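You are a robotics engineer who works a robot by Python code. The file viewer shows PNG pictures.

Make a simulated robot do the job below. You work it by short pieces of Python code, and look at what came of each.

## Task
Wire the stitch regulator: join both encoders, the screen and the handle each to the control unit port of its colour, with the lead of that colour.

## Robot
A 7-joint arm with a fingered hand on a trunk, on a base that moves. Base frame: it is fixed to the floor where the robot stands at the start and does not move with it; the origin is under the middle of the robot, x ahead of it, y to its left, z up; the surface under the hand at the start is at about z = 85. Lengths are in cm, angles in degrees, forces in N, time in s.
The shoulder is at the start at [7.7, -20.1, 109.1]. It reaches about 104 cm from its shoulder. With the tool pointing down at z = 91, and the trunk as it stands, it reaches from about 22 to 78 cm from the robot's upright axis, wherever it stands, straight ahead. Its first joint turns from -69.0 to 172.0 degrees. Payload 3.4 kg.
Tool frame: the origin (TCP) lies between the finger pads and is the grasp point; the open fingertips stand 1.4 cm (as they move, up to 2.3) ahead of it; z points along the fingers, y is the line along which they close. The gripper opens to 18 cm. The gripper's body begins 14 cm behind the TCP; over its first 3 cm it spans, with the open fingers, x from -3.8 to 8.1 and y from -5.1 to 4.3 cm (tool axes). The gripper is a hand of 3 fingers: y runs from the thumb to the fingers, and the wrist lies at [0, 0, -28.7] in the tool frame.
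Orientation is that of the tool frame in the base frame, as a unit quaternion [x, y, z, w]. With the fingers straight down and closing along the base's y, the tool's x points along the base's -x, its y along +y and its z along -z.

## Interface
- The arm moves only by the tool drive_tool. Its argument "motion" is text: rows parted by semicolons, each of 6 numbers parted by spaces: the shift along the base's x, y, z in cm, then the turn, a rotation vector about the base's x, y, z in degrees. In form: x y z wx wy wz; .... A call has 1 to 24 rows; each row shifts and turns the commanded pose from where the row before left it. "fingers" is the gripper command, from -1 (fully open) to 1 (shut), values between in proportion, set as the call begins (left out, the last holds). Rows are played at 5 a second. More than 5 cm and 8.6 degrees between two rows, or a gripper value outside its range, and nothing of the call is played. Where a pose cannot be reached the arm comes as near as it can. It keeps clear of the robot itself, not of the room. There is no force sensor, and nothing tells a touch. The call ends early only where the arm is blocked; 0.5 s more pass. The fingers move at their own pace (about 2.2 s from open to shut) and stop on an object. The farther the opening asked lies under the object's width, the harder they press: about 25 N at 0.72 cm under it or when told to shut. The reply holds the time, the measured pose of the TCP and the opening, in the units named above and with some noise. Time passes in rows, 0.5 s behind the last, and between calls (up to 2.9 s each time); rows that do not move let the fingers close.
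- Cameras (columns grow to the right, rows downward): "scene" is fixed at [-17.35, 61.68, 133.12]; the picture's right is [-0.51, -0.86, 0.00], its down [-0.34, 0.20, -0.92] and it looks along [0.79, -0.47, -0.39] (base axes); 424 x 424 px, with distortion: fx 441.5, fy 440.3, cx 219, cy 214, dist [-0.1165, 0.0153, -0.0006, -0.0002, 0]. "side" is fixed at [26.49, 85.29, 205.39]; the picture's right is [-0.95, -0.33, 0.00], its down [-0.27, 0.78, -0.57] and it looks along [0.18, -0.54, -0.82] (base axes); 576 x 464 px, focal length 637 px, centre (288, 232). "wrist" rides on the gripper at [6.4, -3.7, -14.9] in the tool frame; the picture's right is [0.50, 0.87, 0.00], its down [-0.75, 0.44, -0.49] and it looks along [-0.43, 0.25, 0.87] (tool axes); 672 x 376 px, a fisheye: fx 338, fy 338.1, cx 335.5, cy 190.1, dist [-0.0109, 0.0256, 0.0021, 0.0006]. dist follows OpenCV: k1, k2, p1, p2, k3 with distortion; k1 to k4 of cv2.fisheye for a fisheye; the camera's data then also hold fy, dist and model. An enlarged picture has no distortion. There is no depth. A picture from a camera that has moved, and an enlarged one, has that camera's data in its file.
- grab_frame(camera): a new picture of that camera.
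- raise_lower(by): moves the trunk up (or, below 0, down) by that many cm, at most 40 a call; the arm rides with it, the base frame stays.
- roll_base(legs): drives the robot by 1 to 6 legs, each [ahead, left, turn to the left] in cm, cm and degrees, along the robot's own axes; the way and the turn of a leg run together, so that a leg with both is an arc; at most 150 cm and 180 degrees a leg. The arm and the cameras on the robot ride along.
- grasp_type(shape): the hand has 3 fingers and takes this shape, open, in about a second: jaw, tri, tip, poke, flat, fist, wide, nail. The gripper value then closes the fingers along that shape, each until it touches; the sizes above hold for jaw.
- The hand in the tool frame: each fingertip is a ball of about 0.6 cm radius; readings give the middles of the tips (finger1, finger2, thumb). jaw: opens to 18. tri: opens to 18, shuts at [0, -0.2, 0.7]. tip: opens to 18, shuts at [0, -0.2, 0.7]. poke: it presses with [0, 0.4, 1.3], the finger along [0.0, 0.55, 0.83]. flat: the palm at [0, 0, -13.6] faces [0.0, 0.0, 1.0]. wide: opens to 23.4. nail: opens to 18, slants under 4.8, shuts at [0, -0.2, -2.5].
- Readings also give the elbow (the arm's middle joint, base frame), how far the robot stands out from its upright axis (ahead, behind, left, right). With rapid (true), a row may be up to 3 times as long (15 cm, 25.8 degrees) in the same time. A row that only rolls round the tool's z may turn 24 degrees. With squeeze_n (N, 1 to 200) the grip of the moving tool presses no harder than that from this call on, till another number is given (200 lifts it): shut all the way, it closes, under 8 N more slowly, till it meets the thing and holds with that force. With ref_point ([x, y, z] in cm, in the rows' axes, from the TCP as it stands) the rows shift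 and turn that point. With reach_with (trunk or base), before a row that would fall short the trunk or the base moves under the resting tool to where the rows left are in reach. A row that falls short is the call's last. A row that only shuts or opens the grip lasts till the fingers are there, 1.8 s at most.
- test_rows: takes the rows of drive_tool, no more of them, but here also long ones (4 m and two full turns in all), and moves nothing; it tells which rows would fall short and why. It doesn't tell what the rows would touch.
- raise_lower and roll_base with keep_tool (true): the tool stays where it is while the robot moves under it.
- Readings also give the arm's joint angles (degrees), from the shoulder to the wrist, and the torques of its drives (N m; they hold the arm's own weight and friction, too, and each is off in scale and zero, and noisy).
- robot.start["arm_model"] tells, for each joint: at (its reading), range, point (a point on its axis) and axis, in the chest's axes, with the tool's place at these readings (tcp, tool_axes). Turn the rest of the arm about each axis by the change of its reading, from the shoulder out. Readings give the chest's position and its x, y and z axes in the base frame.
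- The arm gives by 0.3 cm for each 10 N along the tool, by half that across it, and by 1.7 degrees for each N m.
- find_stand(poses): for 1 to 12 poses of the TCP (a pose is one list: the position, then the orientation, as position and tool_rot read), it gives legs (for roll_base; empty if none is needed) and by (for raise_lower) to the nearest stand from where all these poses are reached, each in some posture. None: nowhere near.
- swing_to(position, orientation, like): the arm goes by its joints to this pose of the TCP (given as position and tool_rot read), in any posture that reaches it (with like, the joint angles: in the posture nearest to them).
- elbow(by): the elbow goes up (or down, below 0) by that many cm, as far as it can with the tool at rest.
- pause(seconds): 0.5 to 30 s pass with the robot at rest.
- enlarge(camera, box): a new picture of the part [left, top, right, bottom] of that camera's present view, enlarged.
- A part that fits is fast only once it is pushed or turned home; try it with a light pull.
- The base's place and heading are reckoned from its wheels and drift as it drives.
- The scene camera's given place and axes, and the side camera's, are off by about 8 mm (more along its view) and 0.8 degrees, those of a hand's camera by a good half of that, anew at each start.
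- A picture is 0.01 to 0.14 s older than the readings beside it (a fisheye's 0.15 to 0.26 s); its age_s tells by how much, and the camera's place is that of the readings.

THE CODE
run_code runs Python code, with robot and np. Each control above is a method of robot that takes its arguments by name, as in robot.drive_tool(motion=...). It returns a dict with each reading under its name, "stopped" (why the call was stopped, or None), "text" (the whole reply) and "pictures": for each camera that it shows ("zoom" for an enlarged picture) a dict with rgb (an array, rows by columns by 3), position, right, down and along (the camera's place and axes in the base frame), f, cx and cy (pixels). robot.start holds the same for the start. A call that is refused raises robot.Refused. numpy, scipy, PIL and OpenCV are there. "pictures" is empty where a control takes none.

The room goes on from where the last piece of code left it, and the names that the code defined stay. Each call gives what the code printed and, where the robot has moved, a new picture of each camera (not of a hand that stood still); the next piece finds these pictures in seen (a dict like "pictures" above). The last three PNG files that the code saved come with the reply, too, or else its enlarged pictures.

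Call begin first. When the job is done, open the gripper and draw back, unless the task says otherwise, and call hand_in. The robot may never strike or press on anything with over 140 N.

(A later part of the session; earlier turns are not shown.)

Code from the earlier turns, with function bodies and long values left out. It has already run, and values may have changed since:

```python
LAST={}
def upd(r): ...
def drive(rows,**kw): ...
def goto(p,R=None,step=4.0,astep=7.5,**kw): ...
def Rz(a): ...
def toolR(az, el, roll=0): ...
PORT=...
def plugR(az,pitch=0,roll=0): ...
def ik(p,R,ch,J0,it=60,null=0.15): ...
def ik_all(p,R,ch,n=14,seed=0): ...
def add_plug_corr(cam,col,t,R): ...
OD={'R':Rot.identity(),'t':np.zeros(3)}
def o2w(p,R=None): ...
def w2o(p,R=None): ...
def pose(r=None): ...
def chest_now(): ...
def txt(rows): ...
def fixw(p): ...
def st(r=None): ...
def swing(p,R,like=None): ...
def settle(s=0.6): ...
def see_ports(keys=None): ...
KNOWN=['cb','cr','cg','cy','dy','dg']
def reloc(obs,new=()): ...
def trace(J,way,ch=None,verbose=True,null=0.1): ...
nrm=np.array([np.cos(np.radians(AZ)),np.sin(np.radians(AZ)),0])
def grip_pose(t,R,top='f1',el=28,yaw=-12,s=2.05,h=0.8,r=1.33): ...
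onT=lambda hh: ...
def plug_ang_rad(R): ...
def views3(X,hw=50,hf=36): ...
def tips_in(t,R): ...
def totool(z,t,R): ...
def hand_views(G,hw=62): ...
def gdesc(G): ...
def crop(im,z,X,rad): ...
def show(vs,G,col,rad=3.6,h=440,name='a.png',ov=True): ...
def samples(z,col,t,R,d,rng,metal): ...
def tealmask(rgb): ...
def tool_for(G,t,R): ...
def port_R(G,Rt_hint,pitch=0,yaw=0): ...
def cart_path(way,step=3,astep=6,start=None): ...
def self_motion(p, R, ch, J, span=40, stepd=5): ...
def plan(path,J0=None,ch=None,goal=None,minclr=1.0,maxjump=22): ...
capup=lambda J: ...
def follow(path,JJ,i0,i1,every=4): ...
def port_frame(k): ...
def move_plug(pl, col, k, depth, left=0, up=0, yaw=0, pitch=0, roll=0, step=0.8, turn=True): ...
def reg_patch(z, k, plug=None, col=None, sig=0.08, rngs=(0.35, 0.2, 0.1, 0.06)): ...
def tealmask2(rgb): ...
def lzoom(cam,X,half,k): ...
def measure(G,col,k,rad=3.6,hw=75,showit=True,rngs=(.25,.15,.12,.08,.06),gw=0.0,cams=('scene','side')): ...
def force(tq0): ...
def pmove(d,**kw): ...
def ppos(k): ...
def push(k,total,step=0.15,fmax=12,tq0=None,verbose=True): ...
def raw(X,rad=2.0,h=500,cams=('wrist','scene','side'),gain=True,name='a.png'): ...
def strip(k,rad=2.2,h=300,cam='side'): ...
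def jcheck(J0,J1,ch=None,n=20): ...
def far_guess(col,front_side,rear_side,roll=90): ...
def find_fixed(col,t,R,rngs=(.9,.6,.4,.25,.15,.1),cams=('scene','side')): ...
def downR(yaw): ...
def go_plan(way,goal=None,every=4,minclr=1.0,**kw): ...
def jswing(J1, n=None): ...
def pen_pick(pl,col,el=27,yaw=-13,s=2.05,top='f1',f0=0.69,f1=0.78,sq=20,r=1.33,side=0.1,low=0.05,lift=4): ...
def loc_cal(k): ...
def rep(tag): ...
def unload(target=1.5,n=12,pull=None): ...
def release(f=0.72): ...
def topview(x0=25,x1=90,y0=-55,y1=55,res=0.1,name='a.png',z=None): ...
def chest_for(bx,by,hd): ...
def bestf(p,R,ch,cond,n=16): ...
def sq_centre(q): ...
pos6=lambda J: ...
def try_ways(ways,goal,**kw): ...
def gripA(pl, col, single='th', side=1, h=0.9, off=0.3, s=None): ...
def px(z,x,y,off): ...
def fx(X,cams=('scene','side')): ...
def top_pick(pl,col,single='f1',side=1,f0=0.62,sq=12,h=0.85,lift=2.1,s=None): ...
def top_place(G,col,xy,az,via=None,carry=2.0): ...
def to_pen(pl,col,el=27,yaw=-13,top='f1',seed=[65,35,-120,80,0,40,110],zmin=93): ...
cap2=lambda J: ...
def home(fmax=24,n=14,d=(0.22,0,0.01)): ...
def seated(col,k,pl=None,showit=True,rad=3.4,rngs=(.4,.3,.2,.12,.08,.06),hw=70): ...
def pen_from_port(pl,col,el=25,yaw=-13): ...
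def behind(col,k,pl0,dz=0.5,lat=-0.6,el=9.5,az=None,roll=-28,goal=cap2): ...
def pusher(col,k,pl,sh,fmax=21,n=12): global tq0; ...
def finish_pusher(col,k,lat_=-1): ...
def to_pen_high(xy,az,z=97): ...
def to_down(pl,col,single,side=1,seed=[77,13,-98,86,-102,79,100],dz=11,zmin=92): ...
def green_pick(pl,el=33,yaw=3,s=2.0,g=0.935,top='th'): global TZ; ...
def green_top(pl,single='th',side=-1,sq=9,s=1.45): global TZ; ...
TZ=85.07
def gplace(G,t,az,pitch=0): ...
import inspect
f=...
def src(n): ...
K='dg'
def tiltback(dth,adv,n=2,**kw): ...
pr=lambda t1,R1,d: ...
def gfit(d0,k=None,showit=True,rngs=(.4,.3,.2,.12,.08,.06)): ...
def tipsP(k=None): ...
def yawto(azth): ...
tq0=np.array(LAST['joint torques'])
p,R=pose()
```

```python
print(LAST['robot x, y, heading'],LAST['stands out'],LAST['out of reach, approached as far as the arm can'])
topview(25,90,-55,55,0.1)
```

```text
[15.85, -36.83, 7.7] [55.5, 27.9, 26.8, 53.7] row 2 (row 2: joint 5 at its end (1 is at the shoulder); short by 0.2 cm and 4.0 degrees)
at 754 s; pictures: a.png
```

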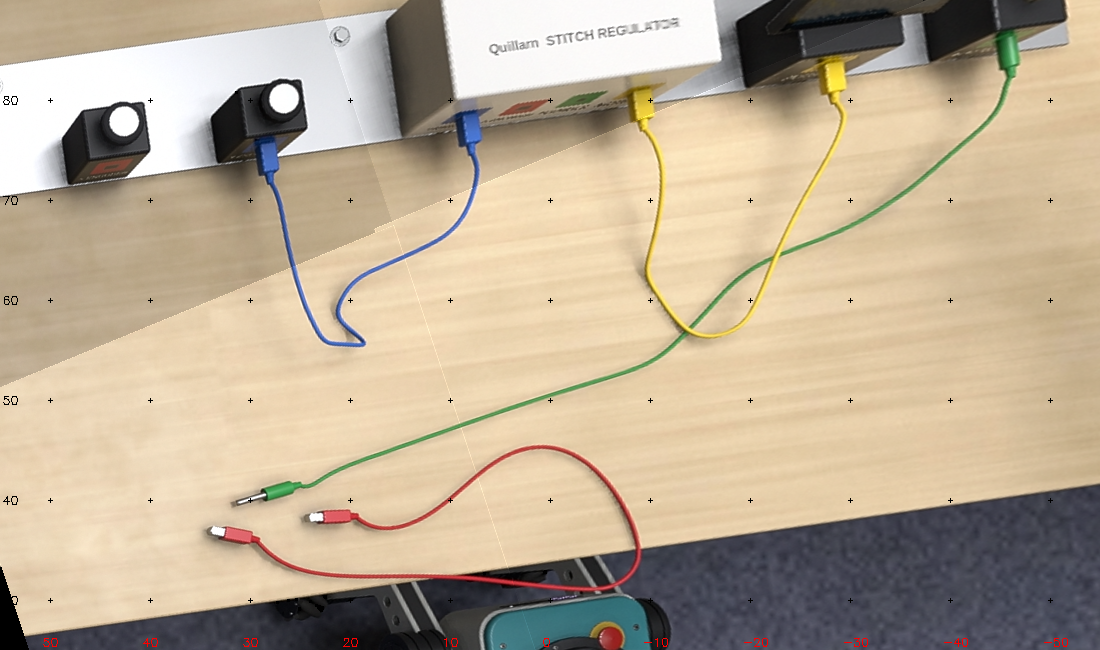

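```python
r=upd(robot.roll_base(legs=[[-1.3,59.5,0.3]])); print(r['stopped'],r['robot x, y, heading']); st()
KNOWN+=['db','dr']
RO=[see_ports()]
p,R=pose(); print(p)
```

```text
None [6.96, 21.88, 7.6]
t 757.7 pos [ 53.1   14.5  102.31] az/el/roll [-66.4, 89.7, -14.3] gap 4.58 J [80, 47, -90, 107, -99, 85, 121] clr 41.0 
['cr', 'cg'] [ 53.31  14.14 102.22]
at 758 s; pictures: scene, wrist, side, 1483_zoom.png, 1484_zoom.png, 1485_zoom.png
```

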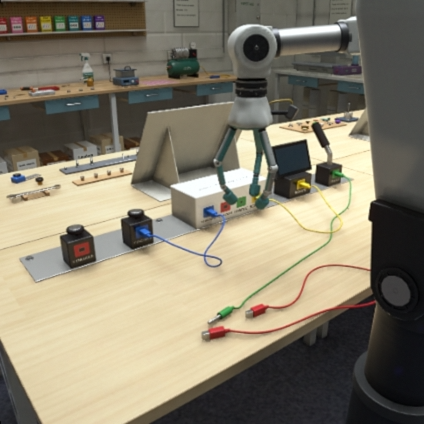

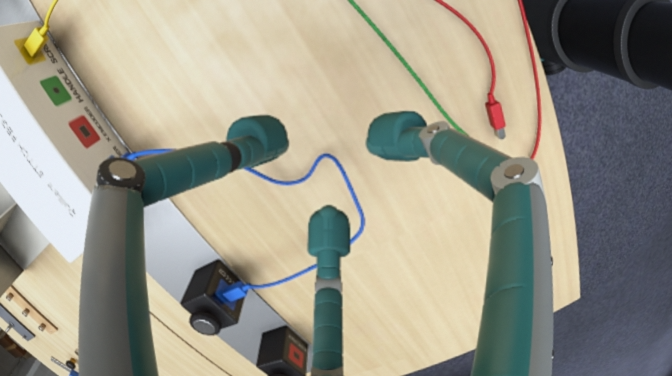

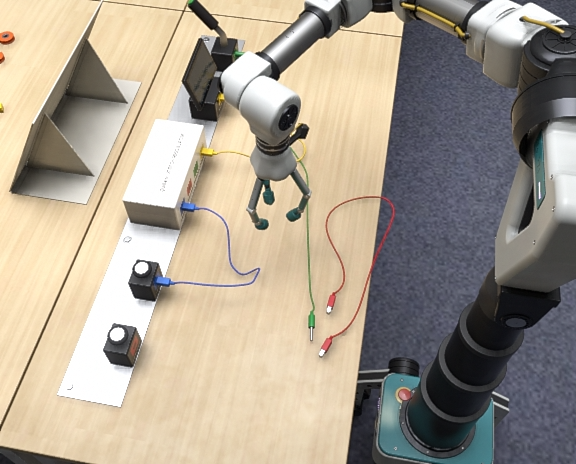

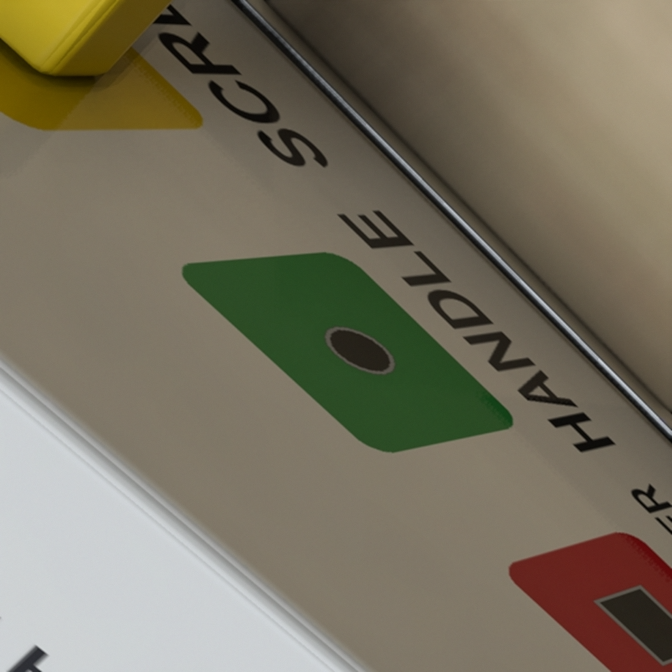

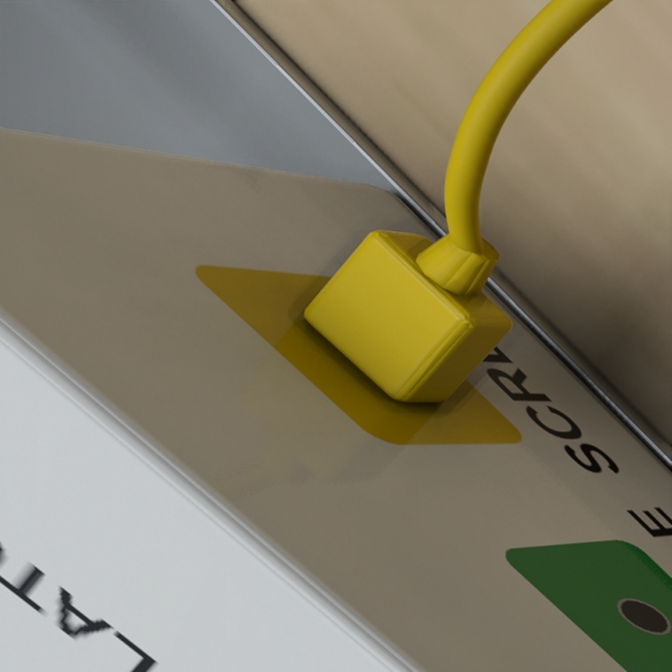

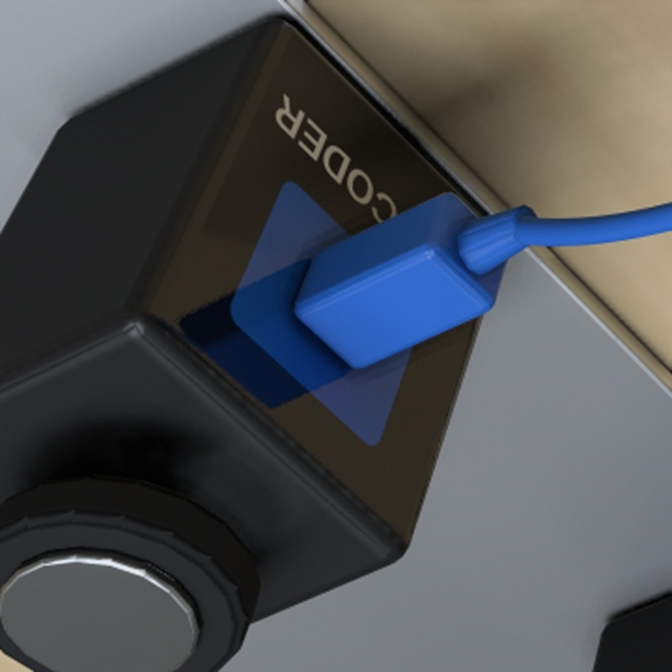

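```python
p,R=pose()
goto([56,24,99],R); RO.append(see_ports(['cr','cg','dr']))
goto([54,34,98],Rz(-15)*R); RO.append(see_ports(['cr','cg','dr']))
goto([60,10,98],Rz(-10)*R); RO.append(see_ports(['cr','cg','dr']))
reloc(RO); st(); print(OD['R'].as_rotvec(degrees=True),OD['t'])
G2,vs=find_fixed('g',np.array([40.6,28.7,TZ+0.7]),plugR(105,0,0)); show(vs,G2,'g',rad=6,h=400)
```

```text
['cr', 'dr'] ['dr'] [] reloc [-0.18  0.01 -0.1  -0.07 -0.01  0.05] rms 0.52
t 764.9 pos [59.72  9.93 97.77] az/el/roll [-109.3, 89.8, -47.2] gap 4.58 J [76, 48, -90, 94, -100, 81, 117] clr 37.1 
[-0.04 -0.02  0.55] [-0.38  0.12 -0.09]
plug [40.45 28.86 85.78] az/pitch/roll [106.5  -0.3   8.5] n [172, 232] med 0.0072 {} sh [0.01 0.01]
at 765 s; pictures: scene, wrist, side, a.png
```

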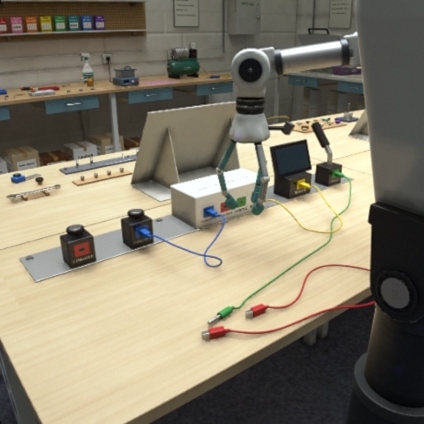

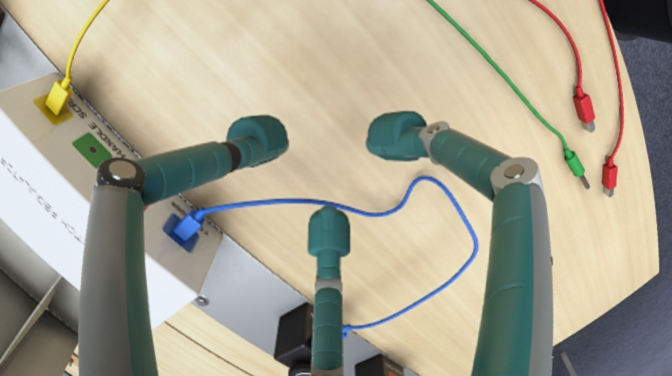

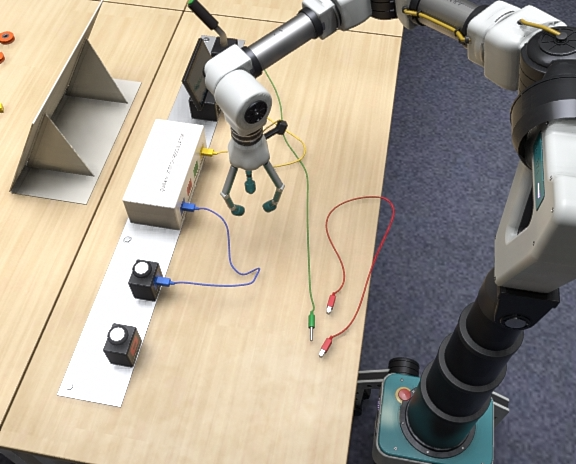

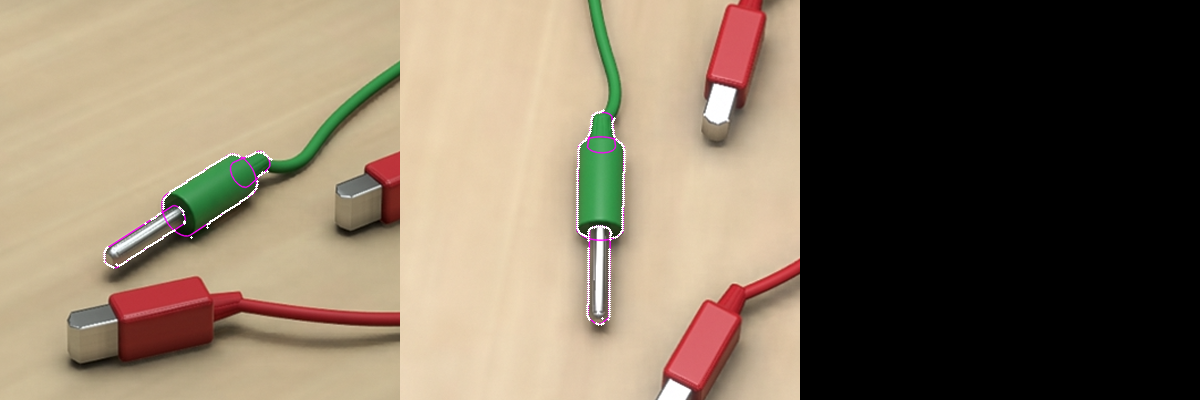

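```python
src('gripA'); ch=chest_now()
for side in (-1,1):
    gp,gR=gripA(G2,'g','th',side,h=0.75,s=1.2)
    J=ik(gp+[0,0,5],gR,ch,[75,40,-100,100,-108,78,30 if side<0 else -150],60,0.03); print(side,np.round(J[0]),round(J[1],2),round(J[2]))
    gp,gR=gripA((np.array([59,-5,TZ+.7]),plugR(15,0,0)),'g','th',side,h=0.75,s=1.2)
    J=ik(gp,gR,ch,J[0]+[0,0,0,0,0,0,90],60,0.03); print('   ',np.round(J[0]),round(J[1],2),round(J[2]))
```

```text
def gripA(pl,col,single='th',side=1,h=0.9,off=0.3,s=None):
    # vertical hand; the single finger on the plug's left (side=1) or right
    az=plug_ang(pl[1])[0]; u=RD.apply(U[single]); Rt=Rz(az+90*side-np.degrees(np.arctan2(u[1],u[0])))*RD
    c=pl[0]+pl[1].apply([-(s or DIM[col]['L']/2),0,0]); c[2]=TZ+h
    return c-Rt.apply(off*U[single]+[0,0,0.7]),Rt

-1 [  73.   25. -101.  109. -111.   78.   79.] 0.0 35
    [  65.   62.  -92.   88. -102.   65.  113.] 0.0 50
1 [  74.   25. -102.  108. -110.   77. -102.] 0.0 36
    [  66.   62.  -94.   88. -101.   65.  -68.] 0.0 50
at 765 s; pictures: none, as the robot has not moved
```

```python
ok=to_down(G2,'g','th',side=1,seed=[74,25,-102,108,-110,77,-102]); st()
if ok: G=green_top(G2,'th',side=1,sq=9,s=1.4)
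```

```text
[  81.   26. -101.  112. -103.   79. -100.] 0.0 32
tcp zmin 97.7, tcp nearest to faces -17.1, wrist -17.2 (z 127), clr 36.7
t 774.8 pos [40.97 27.67 97.98] az/el/roll [95.5, 89.7, -100.9] gap 4.58 J [82, 25, -102, 113, -103, 79, -99] clr 37.2 
t 774.8 pos [40.97 27.67 97.98] az/el/roll [95.5, 89.7, -100.9] gap 4.58 J [82, 25, -102, 113, -103, 79, -99] clr 37.2 
plug [40.37 28.66 85.77] az/pitch/roll [106.7  -0.1  43.1] n [250, 158, 219] med 0.0074 {} sh [0.   0.2  0.19]
t 779.8 pos [41.2  27.41 86.98] az/el/roll [-117.2, 89.7, 45.8] gap 3.46 J [73, 23, -107, 104, -112, 72, -102] clr 26.1 
[[0.56, -1.69, 0.47], [-3.48, -1.72, 0.52], [-1.48, 1.94, 0.55]]
touch True [0.46 0.49 0.51]
[[0.49, 0.62, 0.5], [-0.42, 0.63, 0.5], [0.11, -1.24, 0.55]] 1.49 [0.8  0.8  0.76]
plug [ 1.33 -0.19  0.69] az/pitch/roll [  0.8   1.5 123.7] n [144, 73, 106] med 0.0091 {} sh [0.   0.32 0.17]
[106.2  -1.6 -56.1] [ 1.33 -0.19  0.69] [1.   0.01 0.03]
tips [[-0.84, -0.82, 0.16], [-1.75, -0.85, 0.14], [-1.3, 0.98, 0.09]]
at 788 s; pictures: scene, wrist, side, a.png
```

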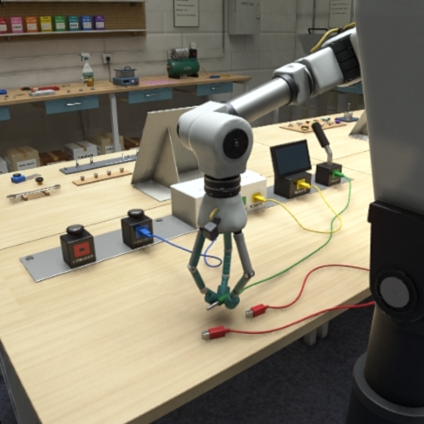

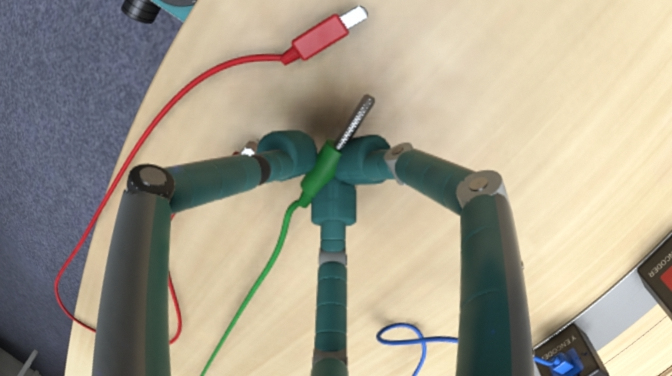

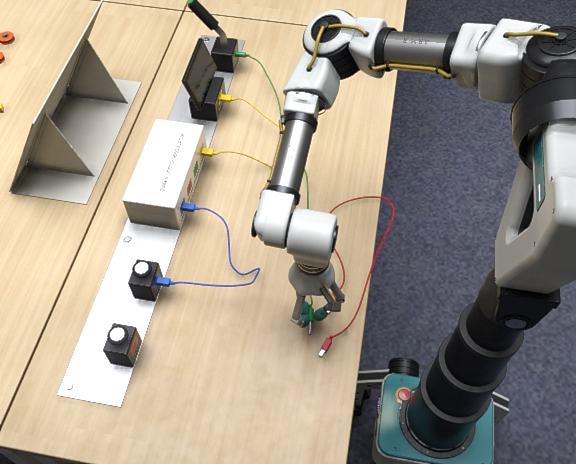

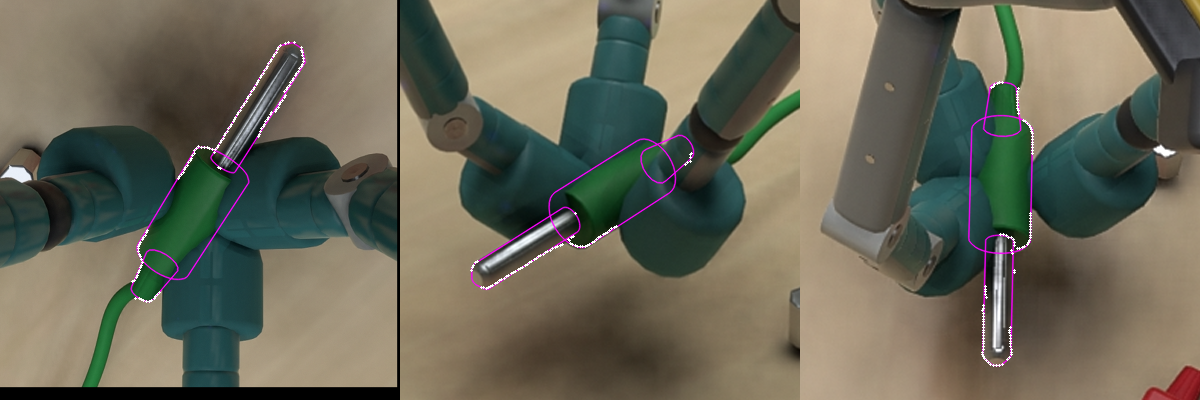

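```python
for xy,z,az in [((44,26),6,85),((50,18),8,55),((56,8),8,25)]:
    goto(*gplace(G,[*xy,TZ+z],az),step=1.6,astep=6)
st()
```

```text
t 794.0 pos [54.93  7.21 93.49] az/el/roll [41.9, 88.4, -73.9] gap 1.48 J [75, 55, -97, 103, -104, 72, -57] clr 32.8
at 794 s; pictures: scene, wrist, side
```

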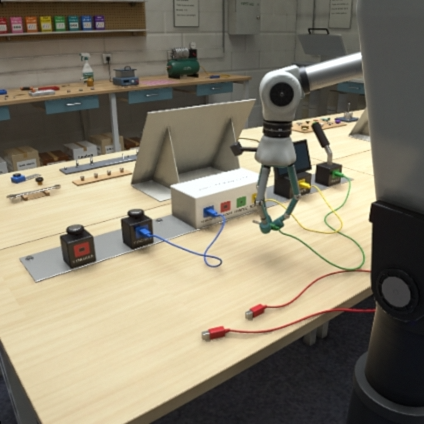

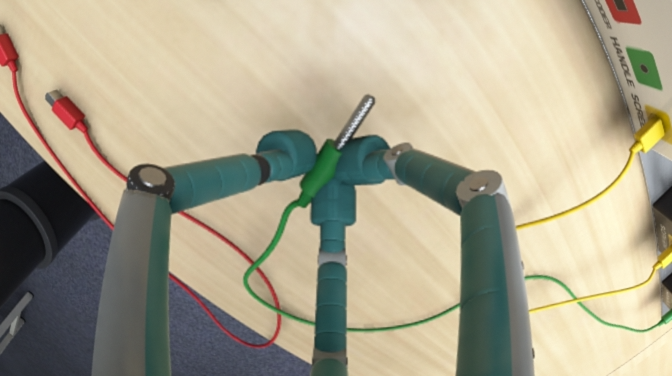

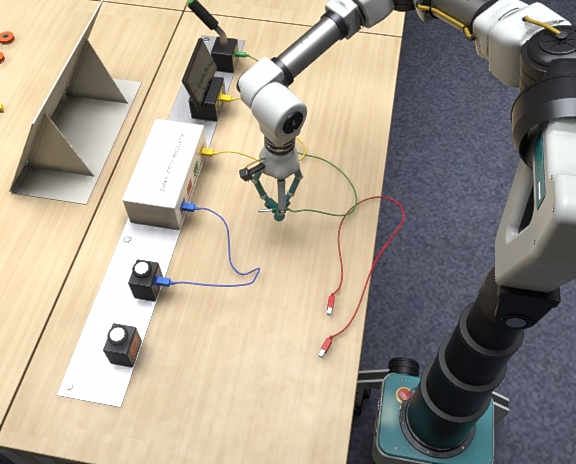

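```python
goto(*gplace(G,[63,5,TZ+9],20),step=1.6,astep=6); goto(*gplace(G,[66,-3,TZ+9],20),step=1.6,astep=6); st()
topview(20,90,-45,45,0.1)
```

```text
t 797.3 pos [64.89 -3.83 94.6 ] az/el/roll [33.9, 88.4, -76.8] gap 1.51 J [75, 59, -93, 83, -96, 72, -77] clr 33.9
at 797 s; pictures: scene, wrist, side, a.png
```

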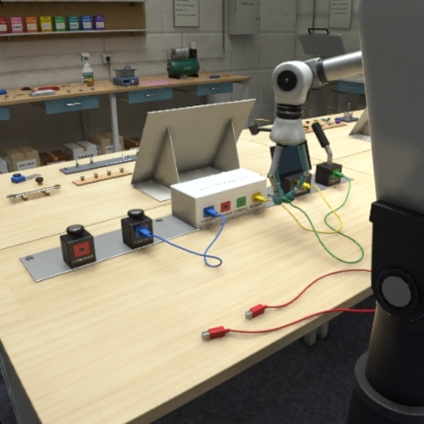

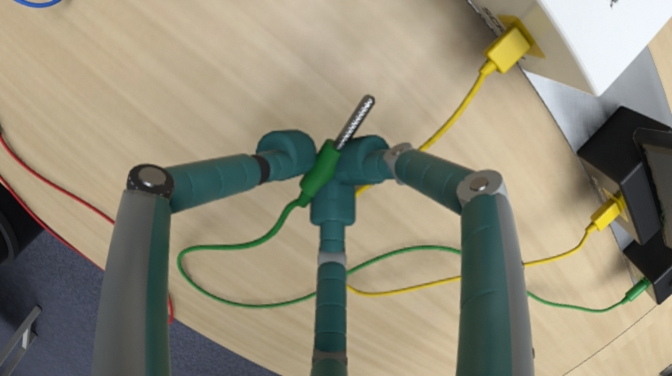

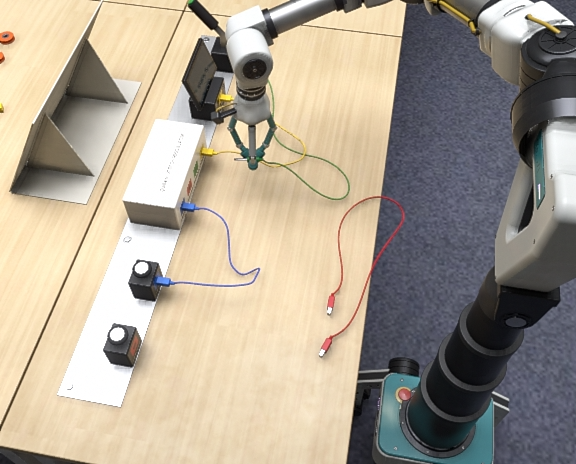

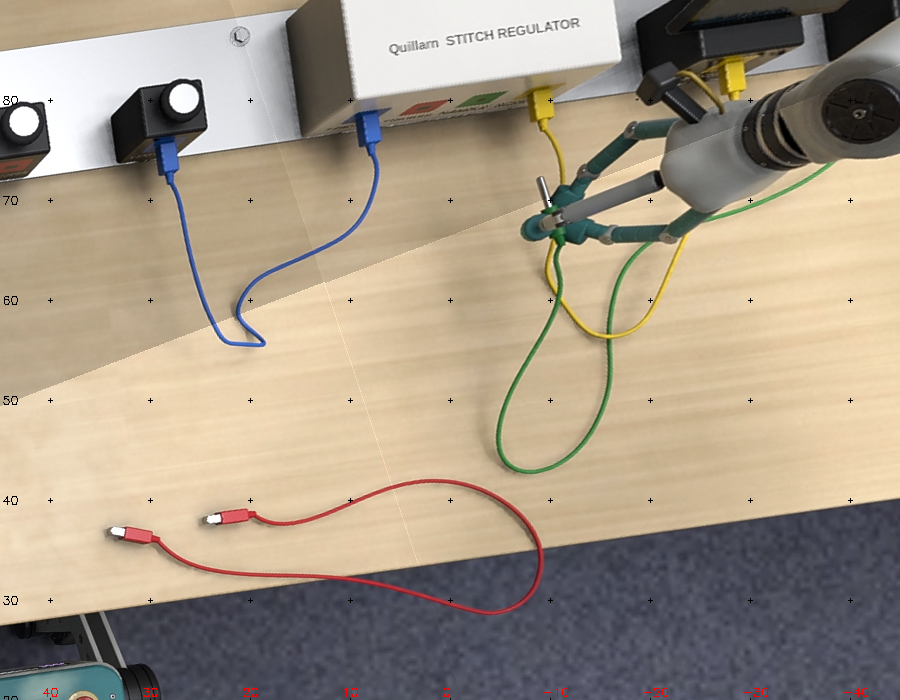

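```python
goto(*gplace(G,[68,-3.5,TZ+5],14),step=1.2,astep=6)
G2=top_place(G,'g',[68,-3.5],14); st()
```

```text
t 799.4 pos [66.72 -4.04 88.18] az/el/roll [28.4, 88.5, -76.0] gap 1.51 J [70, 53, -94, 73, -96, 66, -75] clr 27.4 
plug [68.16 -3.24 85.66] az/pitch/roll [ 10.6  -1.7 -44.8] n [257, 141, 173] med 0.0056 {} sh [0.   0.1  0.01]
t 804.6 pos [66.73 -3.96 92.58] az/el/roll [28.7, 88.5, -76.3] gap 3.67 J [73, 56, -93, 77, -96, 70, -74] clr 31.8
at 805 s; pictures: scene, wrist, side, a.png
```

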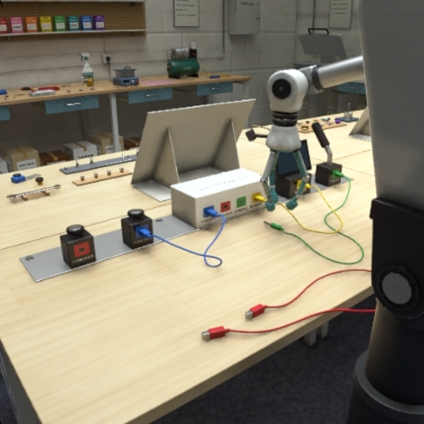

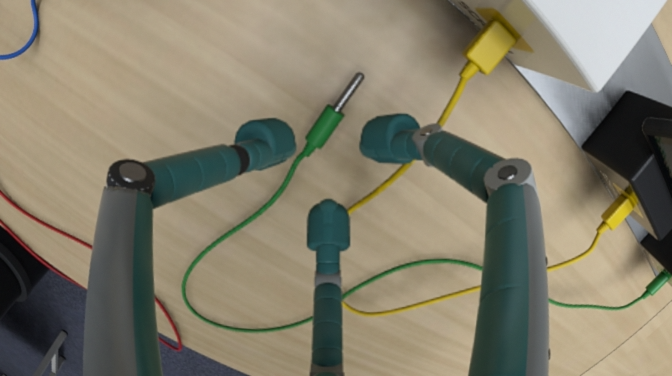

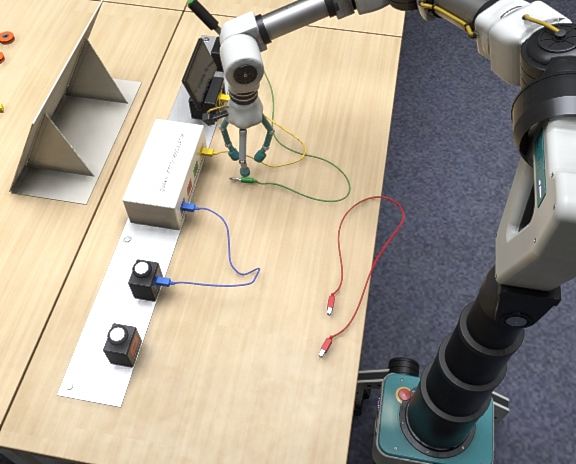

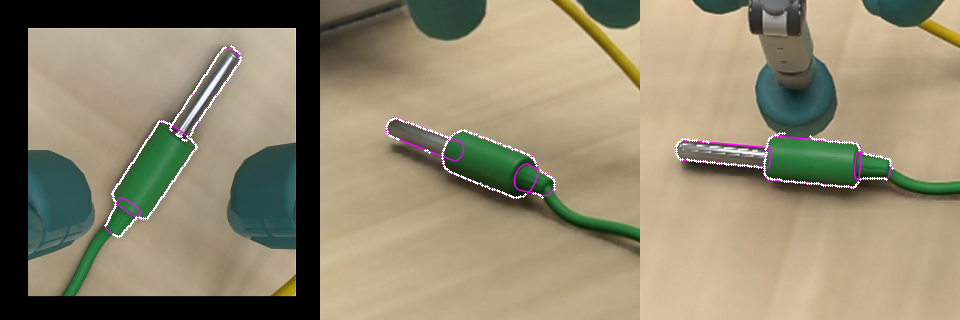

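```python
p,R=pose(); goto(p+[-6,6,7],R)
R1p,vs=find_fixed('r',np.array([38.1,23.2,TZ+0.82]),plugR(97,0,90)); ims=vs
R2p,vs2=find_fixed('r',np.array([36.6,32.6,TZ+0.82]),plugR(80,0,90))
show(vs,R1p,'r',rad=4,h=350,name='b.png') if 'name' in inspect.signature(show).parameters else None
show(vs2,R2p,'r',rad=4,h=350)
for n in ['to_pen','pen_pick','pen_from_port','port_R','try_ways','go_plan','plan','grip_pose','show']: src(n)
```

```text
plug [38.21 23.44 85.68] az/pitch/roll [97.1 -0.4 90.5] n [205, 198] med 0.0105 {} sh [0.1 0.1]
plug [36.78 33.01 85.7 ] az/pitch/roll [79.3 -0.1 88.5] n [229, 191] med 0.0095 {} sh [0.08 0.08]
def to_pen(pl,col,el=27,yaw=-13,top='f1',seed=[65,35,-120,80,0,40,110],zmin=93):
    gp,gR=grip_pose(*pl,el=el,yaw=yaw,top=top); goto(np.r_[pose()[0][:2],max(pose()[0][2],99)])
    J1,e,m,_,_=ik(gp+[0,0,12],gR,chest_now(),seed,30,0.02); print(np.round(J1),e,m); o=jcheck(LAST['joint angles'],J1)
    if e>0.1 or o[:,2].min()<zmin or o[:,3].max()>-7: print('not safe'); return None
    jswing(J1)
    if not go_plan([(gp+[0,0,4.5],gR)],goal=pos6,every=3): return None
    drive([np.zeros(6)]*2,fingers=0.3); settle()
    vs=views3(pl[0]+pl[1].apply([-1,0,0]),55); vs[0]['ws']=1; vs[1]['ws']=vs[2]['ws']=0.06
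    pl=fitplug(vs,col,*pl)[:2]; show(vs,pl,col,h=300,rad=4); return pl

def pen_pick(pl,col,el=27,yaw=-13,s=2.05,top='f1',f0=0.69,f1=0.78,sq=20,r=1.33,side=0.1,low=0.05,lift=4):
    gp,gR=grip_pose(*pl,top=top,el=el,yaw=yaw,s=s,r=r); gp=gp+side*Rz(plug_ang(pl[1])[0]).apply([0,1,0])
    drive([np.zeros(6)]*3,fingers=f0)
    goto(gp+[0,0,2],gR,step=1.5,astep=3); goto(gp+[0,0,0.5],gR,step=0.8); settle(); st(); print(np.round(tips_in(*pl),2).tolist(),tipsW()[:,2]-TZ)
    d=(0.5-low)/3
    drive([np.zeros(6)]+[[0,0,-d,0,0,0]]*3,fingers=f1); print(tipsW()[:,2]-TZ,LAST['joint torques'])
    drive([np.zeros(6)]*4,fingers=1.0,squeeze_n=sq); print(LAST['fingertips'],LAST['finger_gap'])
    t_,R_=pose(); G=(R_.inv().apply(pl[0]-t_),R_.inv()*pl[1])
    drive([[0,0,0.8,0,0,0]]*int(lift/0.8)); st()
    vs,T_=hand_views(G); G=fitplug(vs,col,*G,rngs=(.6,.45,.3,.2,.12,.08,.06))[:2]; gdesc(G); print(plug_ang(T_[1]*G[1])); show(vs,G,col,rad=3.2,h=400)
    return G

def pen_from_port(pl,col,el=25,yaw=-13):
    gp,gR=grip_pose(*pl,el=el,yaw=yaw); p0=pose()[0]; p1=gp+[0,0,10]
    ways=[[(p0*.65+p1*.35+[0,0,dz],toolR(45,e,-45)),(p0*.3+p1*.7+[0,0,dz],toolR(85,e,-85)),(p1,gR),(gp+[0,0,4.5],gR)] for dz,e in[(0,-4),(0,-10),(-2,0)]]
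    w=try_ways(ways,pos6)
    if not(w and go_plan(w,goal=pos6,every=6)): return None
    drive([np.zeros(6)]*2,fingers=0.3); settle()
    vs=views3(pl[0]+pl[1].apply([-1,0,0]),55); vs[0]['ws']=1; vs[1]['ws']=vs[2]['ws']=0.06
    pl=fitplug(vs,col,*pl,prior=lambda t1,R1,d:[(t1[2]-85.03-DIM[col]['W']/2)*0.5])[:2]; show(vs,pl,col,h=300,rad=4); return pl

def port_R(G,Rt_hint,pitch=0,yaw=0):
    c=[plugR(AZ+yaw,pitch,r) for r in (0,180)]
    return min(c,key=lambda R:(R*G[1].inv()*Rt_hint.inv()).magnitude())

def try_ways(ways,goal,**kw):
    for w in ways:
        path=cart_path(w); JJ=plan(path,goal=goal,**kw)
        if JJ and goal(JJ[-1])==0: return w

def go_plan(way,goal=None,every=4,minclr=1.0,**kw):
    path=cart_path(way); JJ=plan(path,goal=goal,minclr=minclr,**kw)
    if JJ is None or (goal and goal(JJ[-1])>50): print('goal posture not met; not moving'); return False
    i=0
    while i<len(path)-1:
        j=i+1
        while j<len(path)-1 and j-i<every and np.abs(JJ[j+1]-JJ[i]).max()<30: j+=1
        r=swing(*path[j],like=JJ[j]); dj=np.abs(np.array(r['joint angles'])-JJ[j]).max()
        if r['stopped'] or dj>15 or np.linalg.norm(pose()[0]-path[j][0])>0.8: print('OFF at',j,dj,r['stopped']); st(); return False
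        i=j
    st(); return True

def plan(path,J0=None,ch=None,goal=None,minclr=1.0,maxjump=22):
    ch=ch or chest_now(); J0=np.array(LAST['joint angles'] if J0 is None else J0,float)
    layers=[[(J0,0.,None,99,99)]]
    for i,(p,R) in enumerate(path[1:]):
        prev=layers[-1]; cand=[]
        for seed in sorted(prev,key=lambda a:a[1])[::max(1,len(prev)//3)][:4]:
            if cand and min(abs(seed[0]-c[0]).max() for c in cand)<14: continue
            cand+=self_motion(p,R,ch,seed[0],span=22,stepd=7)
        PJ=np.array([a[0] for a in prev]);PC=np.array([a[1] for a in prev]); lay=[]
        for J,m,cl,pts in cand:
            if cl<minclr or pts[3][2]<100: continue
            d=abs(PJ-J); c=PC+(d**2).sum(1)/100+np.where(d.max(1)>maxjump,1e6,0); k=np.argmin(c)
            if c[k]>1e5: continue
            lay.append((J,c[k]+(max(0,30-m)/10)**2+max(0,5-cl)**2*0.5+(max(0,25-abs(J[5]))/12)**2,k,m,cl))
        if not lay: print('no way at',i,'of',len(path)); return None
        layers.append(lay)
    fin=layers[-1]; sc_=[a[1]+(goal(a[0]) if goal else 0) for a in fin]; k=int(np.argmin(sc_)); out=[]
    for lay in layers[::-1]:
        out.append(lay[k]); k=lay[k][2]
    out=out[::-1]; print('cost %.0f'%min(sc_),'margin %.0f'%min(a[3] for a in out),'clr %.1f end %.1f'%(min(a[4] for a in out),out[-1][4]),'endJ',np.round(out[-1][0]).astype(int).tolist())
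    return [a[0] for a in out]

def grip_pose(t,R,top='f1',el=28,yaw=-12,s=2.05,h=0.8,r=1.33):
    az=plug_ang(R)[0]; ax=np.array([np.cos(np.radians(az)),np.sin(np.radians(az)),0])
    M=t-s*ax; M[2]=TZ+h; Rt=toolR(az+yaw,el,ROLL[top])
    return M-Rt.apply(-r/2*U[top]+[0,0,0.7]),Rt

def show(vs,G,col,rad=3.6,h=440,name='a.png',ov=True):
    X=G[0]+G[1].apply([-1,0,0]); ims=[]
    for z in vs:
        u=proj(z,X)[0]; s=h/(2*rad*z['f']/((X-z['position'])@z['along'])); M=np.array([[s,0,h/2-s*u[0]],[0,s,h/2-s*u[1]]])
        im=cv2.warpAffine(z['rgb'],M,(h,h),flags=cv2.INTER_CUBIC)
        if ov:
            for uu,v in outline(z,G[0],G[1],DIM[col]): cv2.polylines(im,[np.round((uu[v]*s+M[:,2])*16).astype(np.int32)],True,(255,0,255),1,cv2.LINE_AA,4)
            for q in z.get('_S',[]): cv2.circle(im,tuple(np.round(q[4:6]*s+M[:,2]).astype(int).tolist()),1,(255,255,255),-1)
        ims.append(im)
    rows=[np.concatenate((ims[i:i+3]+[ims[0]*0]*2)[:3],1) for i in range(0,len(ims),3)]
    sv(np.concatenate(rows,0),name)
at 806 s; pictures: scene, wrist, side, b.png, a.png
```

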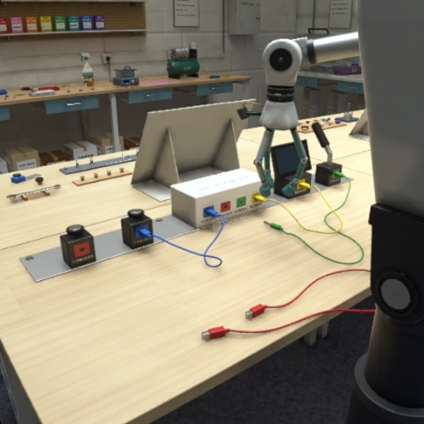

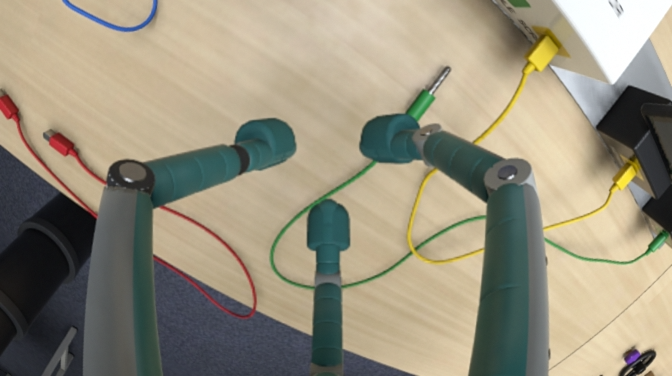

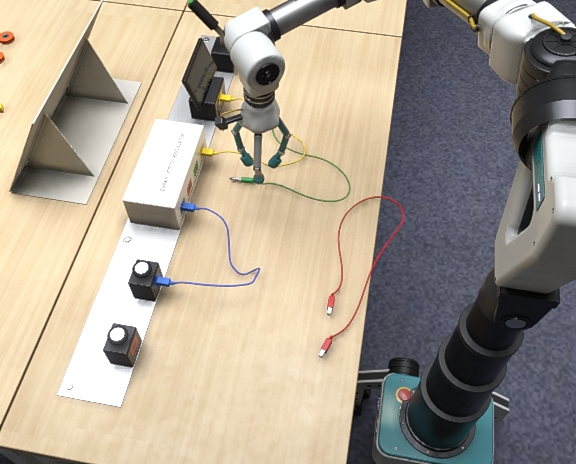

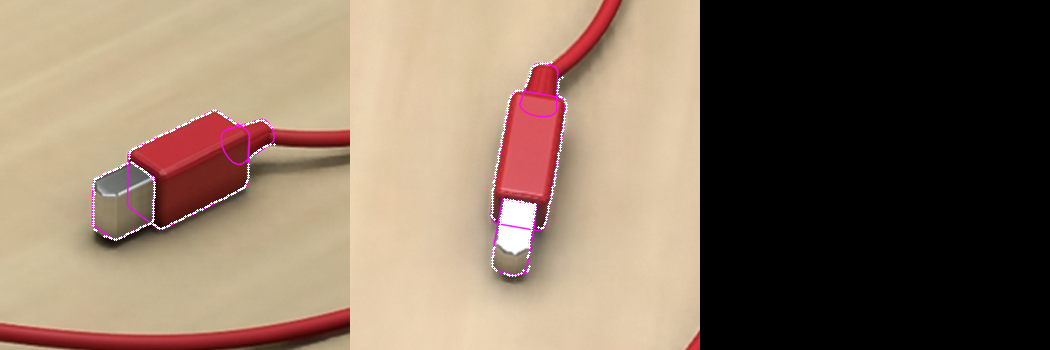

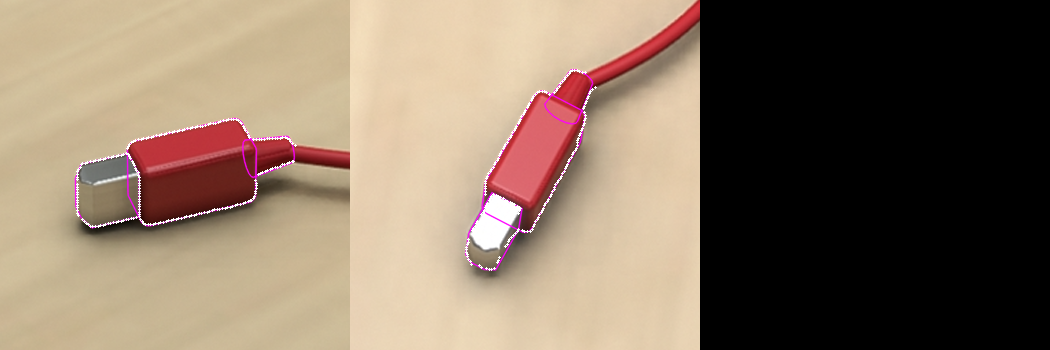

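```python
gp,gR=grip_pose(*R1p,el=26,yaw=-13)
for bx,by in [(6.96,21.9),(6,28),(5.5,32)]:
    ch=chest_for(bx,by,7.7)
    for dz in (12,0):
        J,e,m,_,_=ik(gp+[0,0,dz],gR,ch,[65,35,-120,80,0,40,110],40,0.02); print(bx,by,dz,np.round(J),round(e,2),round(m))
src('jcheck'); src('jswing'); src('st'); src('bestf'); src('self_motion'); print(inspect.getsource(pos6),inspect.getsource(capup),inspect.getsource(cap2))
```

```text
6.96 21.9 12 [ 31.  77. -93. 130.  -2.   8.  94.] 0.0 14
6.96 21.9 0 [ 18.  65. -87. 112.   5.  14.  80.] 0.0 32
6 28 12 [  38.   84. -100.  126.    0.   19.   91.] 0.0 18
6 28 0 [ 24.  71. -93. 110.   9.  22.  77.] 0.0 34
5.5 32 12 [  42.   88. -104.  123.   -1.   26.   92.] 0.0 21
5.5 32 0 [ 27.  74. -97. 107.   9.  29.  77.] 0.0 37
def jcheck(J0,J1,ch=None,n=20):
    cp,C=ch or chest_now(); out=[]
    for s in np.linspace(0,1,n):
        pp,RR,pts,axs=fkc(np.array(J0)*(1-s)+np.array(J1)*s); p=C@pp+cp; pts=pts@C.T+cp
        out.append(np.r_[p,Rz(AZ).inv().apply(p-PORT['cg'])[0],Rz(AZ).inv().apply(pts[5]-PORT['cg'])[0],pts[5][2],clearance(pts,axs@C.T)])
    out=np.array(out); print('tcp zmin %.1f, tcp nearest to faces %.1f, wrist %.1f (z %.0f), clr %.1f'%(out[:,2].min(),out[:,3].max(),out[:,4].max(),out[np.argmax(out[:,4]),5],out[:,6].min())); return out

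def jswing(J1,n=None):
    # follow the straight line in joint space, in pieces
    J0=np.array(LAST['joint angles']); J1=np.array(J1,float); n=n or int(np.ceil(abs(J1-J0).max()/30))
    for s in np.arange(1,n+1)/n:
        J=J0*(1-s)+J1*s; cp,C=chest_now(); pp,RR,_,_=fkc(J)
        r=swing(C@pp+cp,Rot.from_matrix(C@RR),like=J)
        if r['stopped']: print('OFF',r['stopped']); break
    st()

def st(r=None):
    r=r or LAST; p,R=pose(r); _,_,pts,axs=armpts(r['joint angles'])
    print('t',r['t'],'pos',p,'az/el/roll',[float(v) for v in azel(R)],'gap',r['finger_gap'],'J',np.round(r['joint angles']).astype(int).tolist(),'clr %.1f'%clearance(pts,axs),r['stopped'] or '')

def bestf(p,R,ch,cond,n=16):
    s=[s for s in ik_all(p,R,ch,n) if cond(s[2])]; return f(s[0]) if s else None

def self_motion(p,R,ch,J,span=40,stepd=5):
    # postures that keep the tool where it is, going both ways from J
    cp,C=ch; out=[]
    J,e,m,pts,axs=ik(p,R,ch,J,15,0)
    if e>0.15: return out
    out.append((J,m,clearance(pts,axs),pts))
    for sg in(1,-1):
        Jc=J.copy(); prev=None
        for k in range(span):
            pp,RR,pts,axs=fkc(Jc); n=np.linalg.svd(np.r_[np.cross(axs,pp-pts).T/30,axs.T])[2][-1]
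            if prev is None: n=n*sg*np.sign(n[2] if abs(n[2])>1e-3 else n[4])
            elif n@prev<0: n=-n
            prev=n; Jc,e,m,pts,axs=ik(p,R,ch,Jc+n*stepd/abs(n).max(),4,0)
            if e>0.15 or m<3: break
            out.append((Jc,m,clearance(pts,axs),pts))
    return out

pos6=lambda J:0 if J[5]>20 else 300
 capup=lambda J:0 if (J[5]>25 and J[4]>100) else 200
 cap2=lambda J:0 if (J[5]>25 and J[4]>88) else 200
at 806 s; pictures: none, as the robot has not moved
```

```python
Gtyp=(gR.inv().apply(R1p[0]-gp),gR.inv()*R1p[1]); print(Gtyp[0],Gtyp[1].apply([1,0,0]))
Rp=port_R(Gtyp,toolR(33,11,-30),pitch=-1.5)
for by in (12,17,22,26,30):
    ch=chest_for(9.9-0.143*by,by,7.7); out=[]
    for K_ in('cr','dr'):
        pa,Ra=tool_for(Gtyp,PORT[K_]-1.0*nrm,Rp)
        s=[s for s in ik_all(pa,Ra,ch,16) if capup(s[2])==0]; out.append(f(s[0]) if s else None)
    print(by,out)
```

```text
[ 0.26 -0.38  2.58] [0.48 0.02 0.88]
Traceback (most recent call last):
  File "code144", line 7, in <module>
    s=[s for s in ik_all(pa,Ra,ch,16) if capup(s[2])==0]; out.append(f(s[0]) if s else None)
                                                                     ~^^^^^^
TypeError: gripA() missing 1 required positional argument: 'col'
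at 806 s; pictures: none, as the robot has not moved
```

```python
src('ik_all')
def f(s): return (round(float(s[0])),round(float(s[1]),1),np.round(s[2]).astype(int).tolist())
for by in (12,17,22,26,30):
    ch=chest_for(9.9-0.143*by,by,7.7); out=[]
    for K_ in('cr','dr'):
        pa,Ra=tool_for(Gtyp,PORT[K_]-1.0*nrm,Rp)
        s=[s for s in ik_all(pa,Ra,ch,16) if capup(s[2])==0]; out.append(f(s[0]) if s else None)
    print(by,out)
```

```text
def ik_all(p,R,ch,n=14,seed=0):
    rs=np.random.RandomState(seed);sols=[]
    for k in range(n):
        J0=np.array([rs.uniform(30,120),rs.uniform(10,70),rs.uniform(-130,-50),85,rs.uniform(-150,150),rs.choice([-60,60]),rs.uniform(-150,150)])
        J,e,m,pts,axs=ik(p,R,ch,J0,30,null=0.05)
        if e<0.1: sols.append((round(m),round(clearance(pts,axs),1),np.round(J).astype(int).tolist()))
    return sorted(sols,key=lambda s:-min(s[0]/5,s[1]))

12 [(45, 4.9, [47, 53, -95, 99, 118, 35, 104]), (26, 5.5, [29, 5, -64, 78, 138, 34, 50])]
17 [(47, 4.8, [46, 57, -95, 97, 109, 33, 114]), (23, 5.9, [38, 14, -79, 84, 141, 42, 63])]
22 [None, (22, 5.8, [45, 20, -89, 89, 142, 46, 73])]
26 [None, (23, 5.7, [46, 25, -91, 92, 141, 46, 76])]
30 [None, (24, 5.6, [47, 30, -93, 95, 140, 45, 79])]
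at 806 s; pictures: none, as the robot has not moved
```

```python
r=upd(robot.roll_base(legs=[[0,9.5,0]])); print(r['stopped'],r['robot x, y, heading']); st()
p,R=pose(); goto([52,14,101],R)
gp,gR=grip_pose(*R1p,el=26,yaw=-13)
J1,e,m,_,_=ik(gp+[0,0,12],gR,chest_now(),[42,80,-110,120,0,30,95],30,0.02); print(np.round(J1),e,m); o=jcheck(LAST['joint angles'],J1); print(np.round(o[::3],1))
```

```text
None [5.95, 31.66, 7.6]
t 807.6 pos [ 59.11  13.87 100.05] az/el/roll [-32.2, 88.3, -137.3] gap 3.67 J [81, 59, -95, 95, -96, 77, -60] clr 39.2 
[  40.   88. -101.  119.   -1.   30.   92.] 4.819135301037582e-14 24.82035029826193
tcp zmin 98.8, tcp nearest to faces -24.1, wrist -24.9 (z 130), clr 17.4
[[ 51.7  14.  101.  -24.1 -24.9 129.7  39.9]
 [ 43.   18.5  99.2 -32.1 -27.2 126.5  34.1]
 [ 37.   22.7 100.2 -37.5 -29.3 123.6  28.9]
 [ 34.2  25.8 102.3 -39.8 -31.6 120.7  24.8]
 [ 34.4  27.1 103.8 -39.5 -34.2 117.8  21.6]
 [ 36.3  26.1 103.3 -37.7 -37.3 114.9  19.1]
 [ 38.2  22.7 100.3 -36.3 -41.1 112.2  17.6]]
at 808 s; pictures: scene, wrist, side
```

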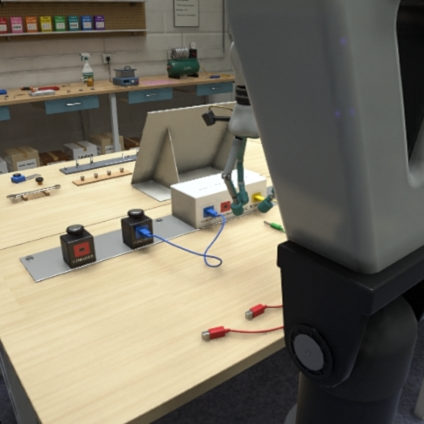

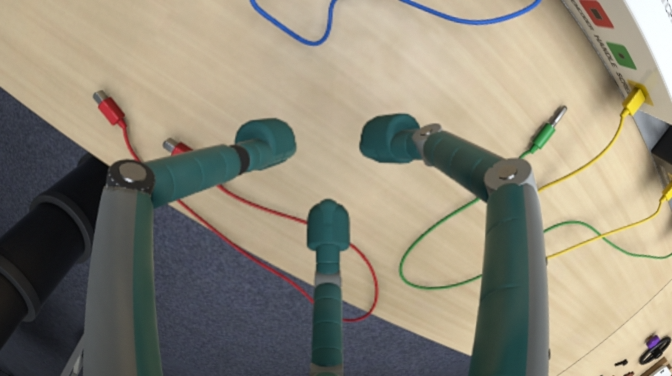

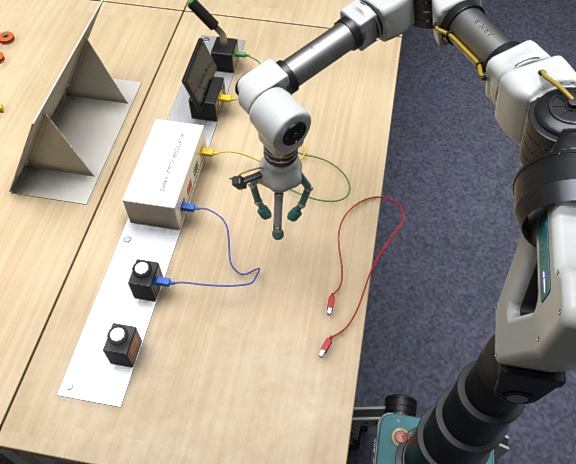

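```python
RO=[see_ports(['cr','cg','dr'])]; reloc(RO)
pl=to_pen(R1p,'r',el=26,seed=[42,80,-110,120,0,30,95]); st()
```

```text
['cg'] reloc [ 0.56 -2.43 -0.84  0.14  0.02 -1.11] rms 1.31
[  42.   84. -102.  127.   -7.   18.   99.] 1.020439314654103e-14 17.454185409451668
tcp zmin 98.2, tcp nearest to faces -24.1, wrist -24.8 (z 128), clr 16.7
t 818.6 pos [38.12 22.96 98.79] az/el/roll [84.1, 26.7, -119.8] gap 3.67 J [41, 84, -102, 127, -6, 18, 98] clr 17.4 
cost 3 margin 21 clr 10.9 end 10.9 endJ [34, 78, -100, 116, 5, 23, 84]
t 819.6 pos [38.36 21.1  91.36] az/el/roll [84.3, 25.9, -119.8] gap 3.67 J [33, 78, -99, 116, 4, 23, 84] clr 11.0 
plug [38.51 23.44 85.84] az/pitch/roll [97.3 -0.3 90.5] n [16, 165, 130] med 0.0085 {} sh [0.   0.26 0.41]
t 821.2 pos [38.36 21.09 91.36] az/el/roll [84.3, 25.9, -119.8] gap 6.31 J [33, 78, -99, 116, 4, 23, 84] clr 11.1
at 821 s; pictures: scene, wrist, side, a.png
```

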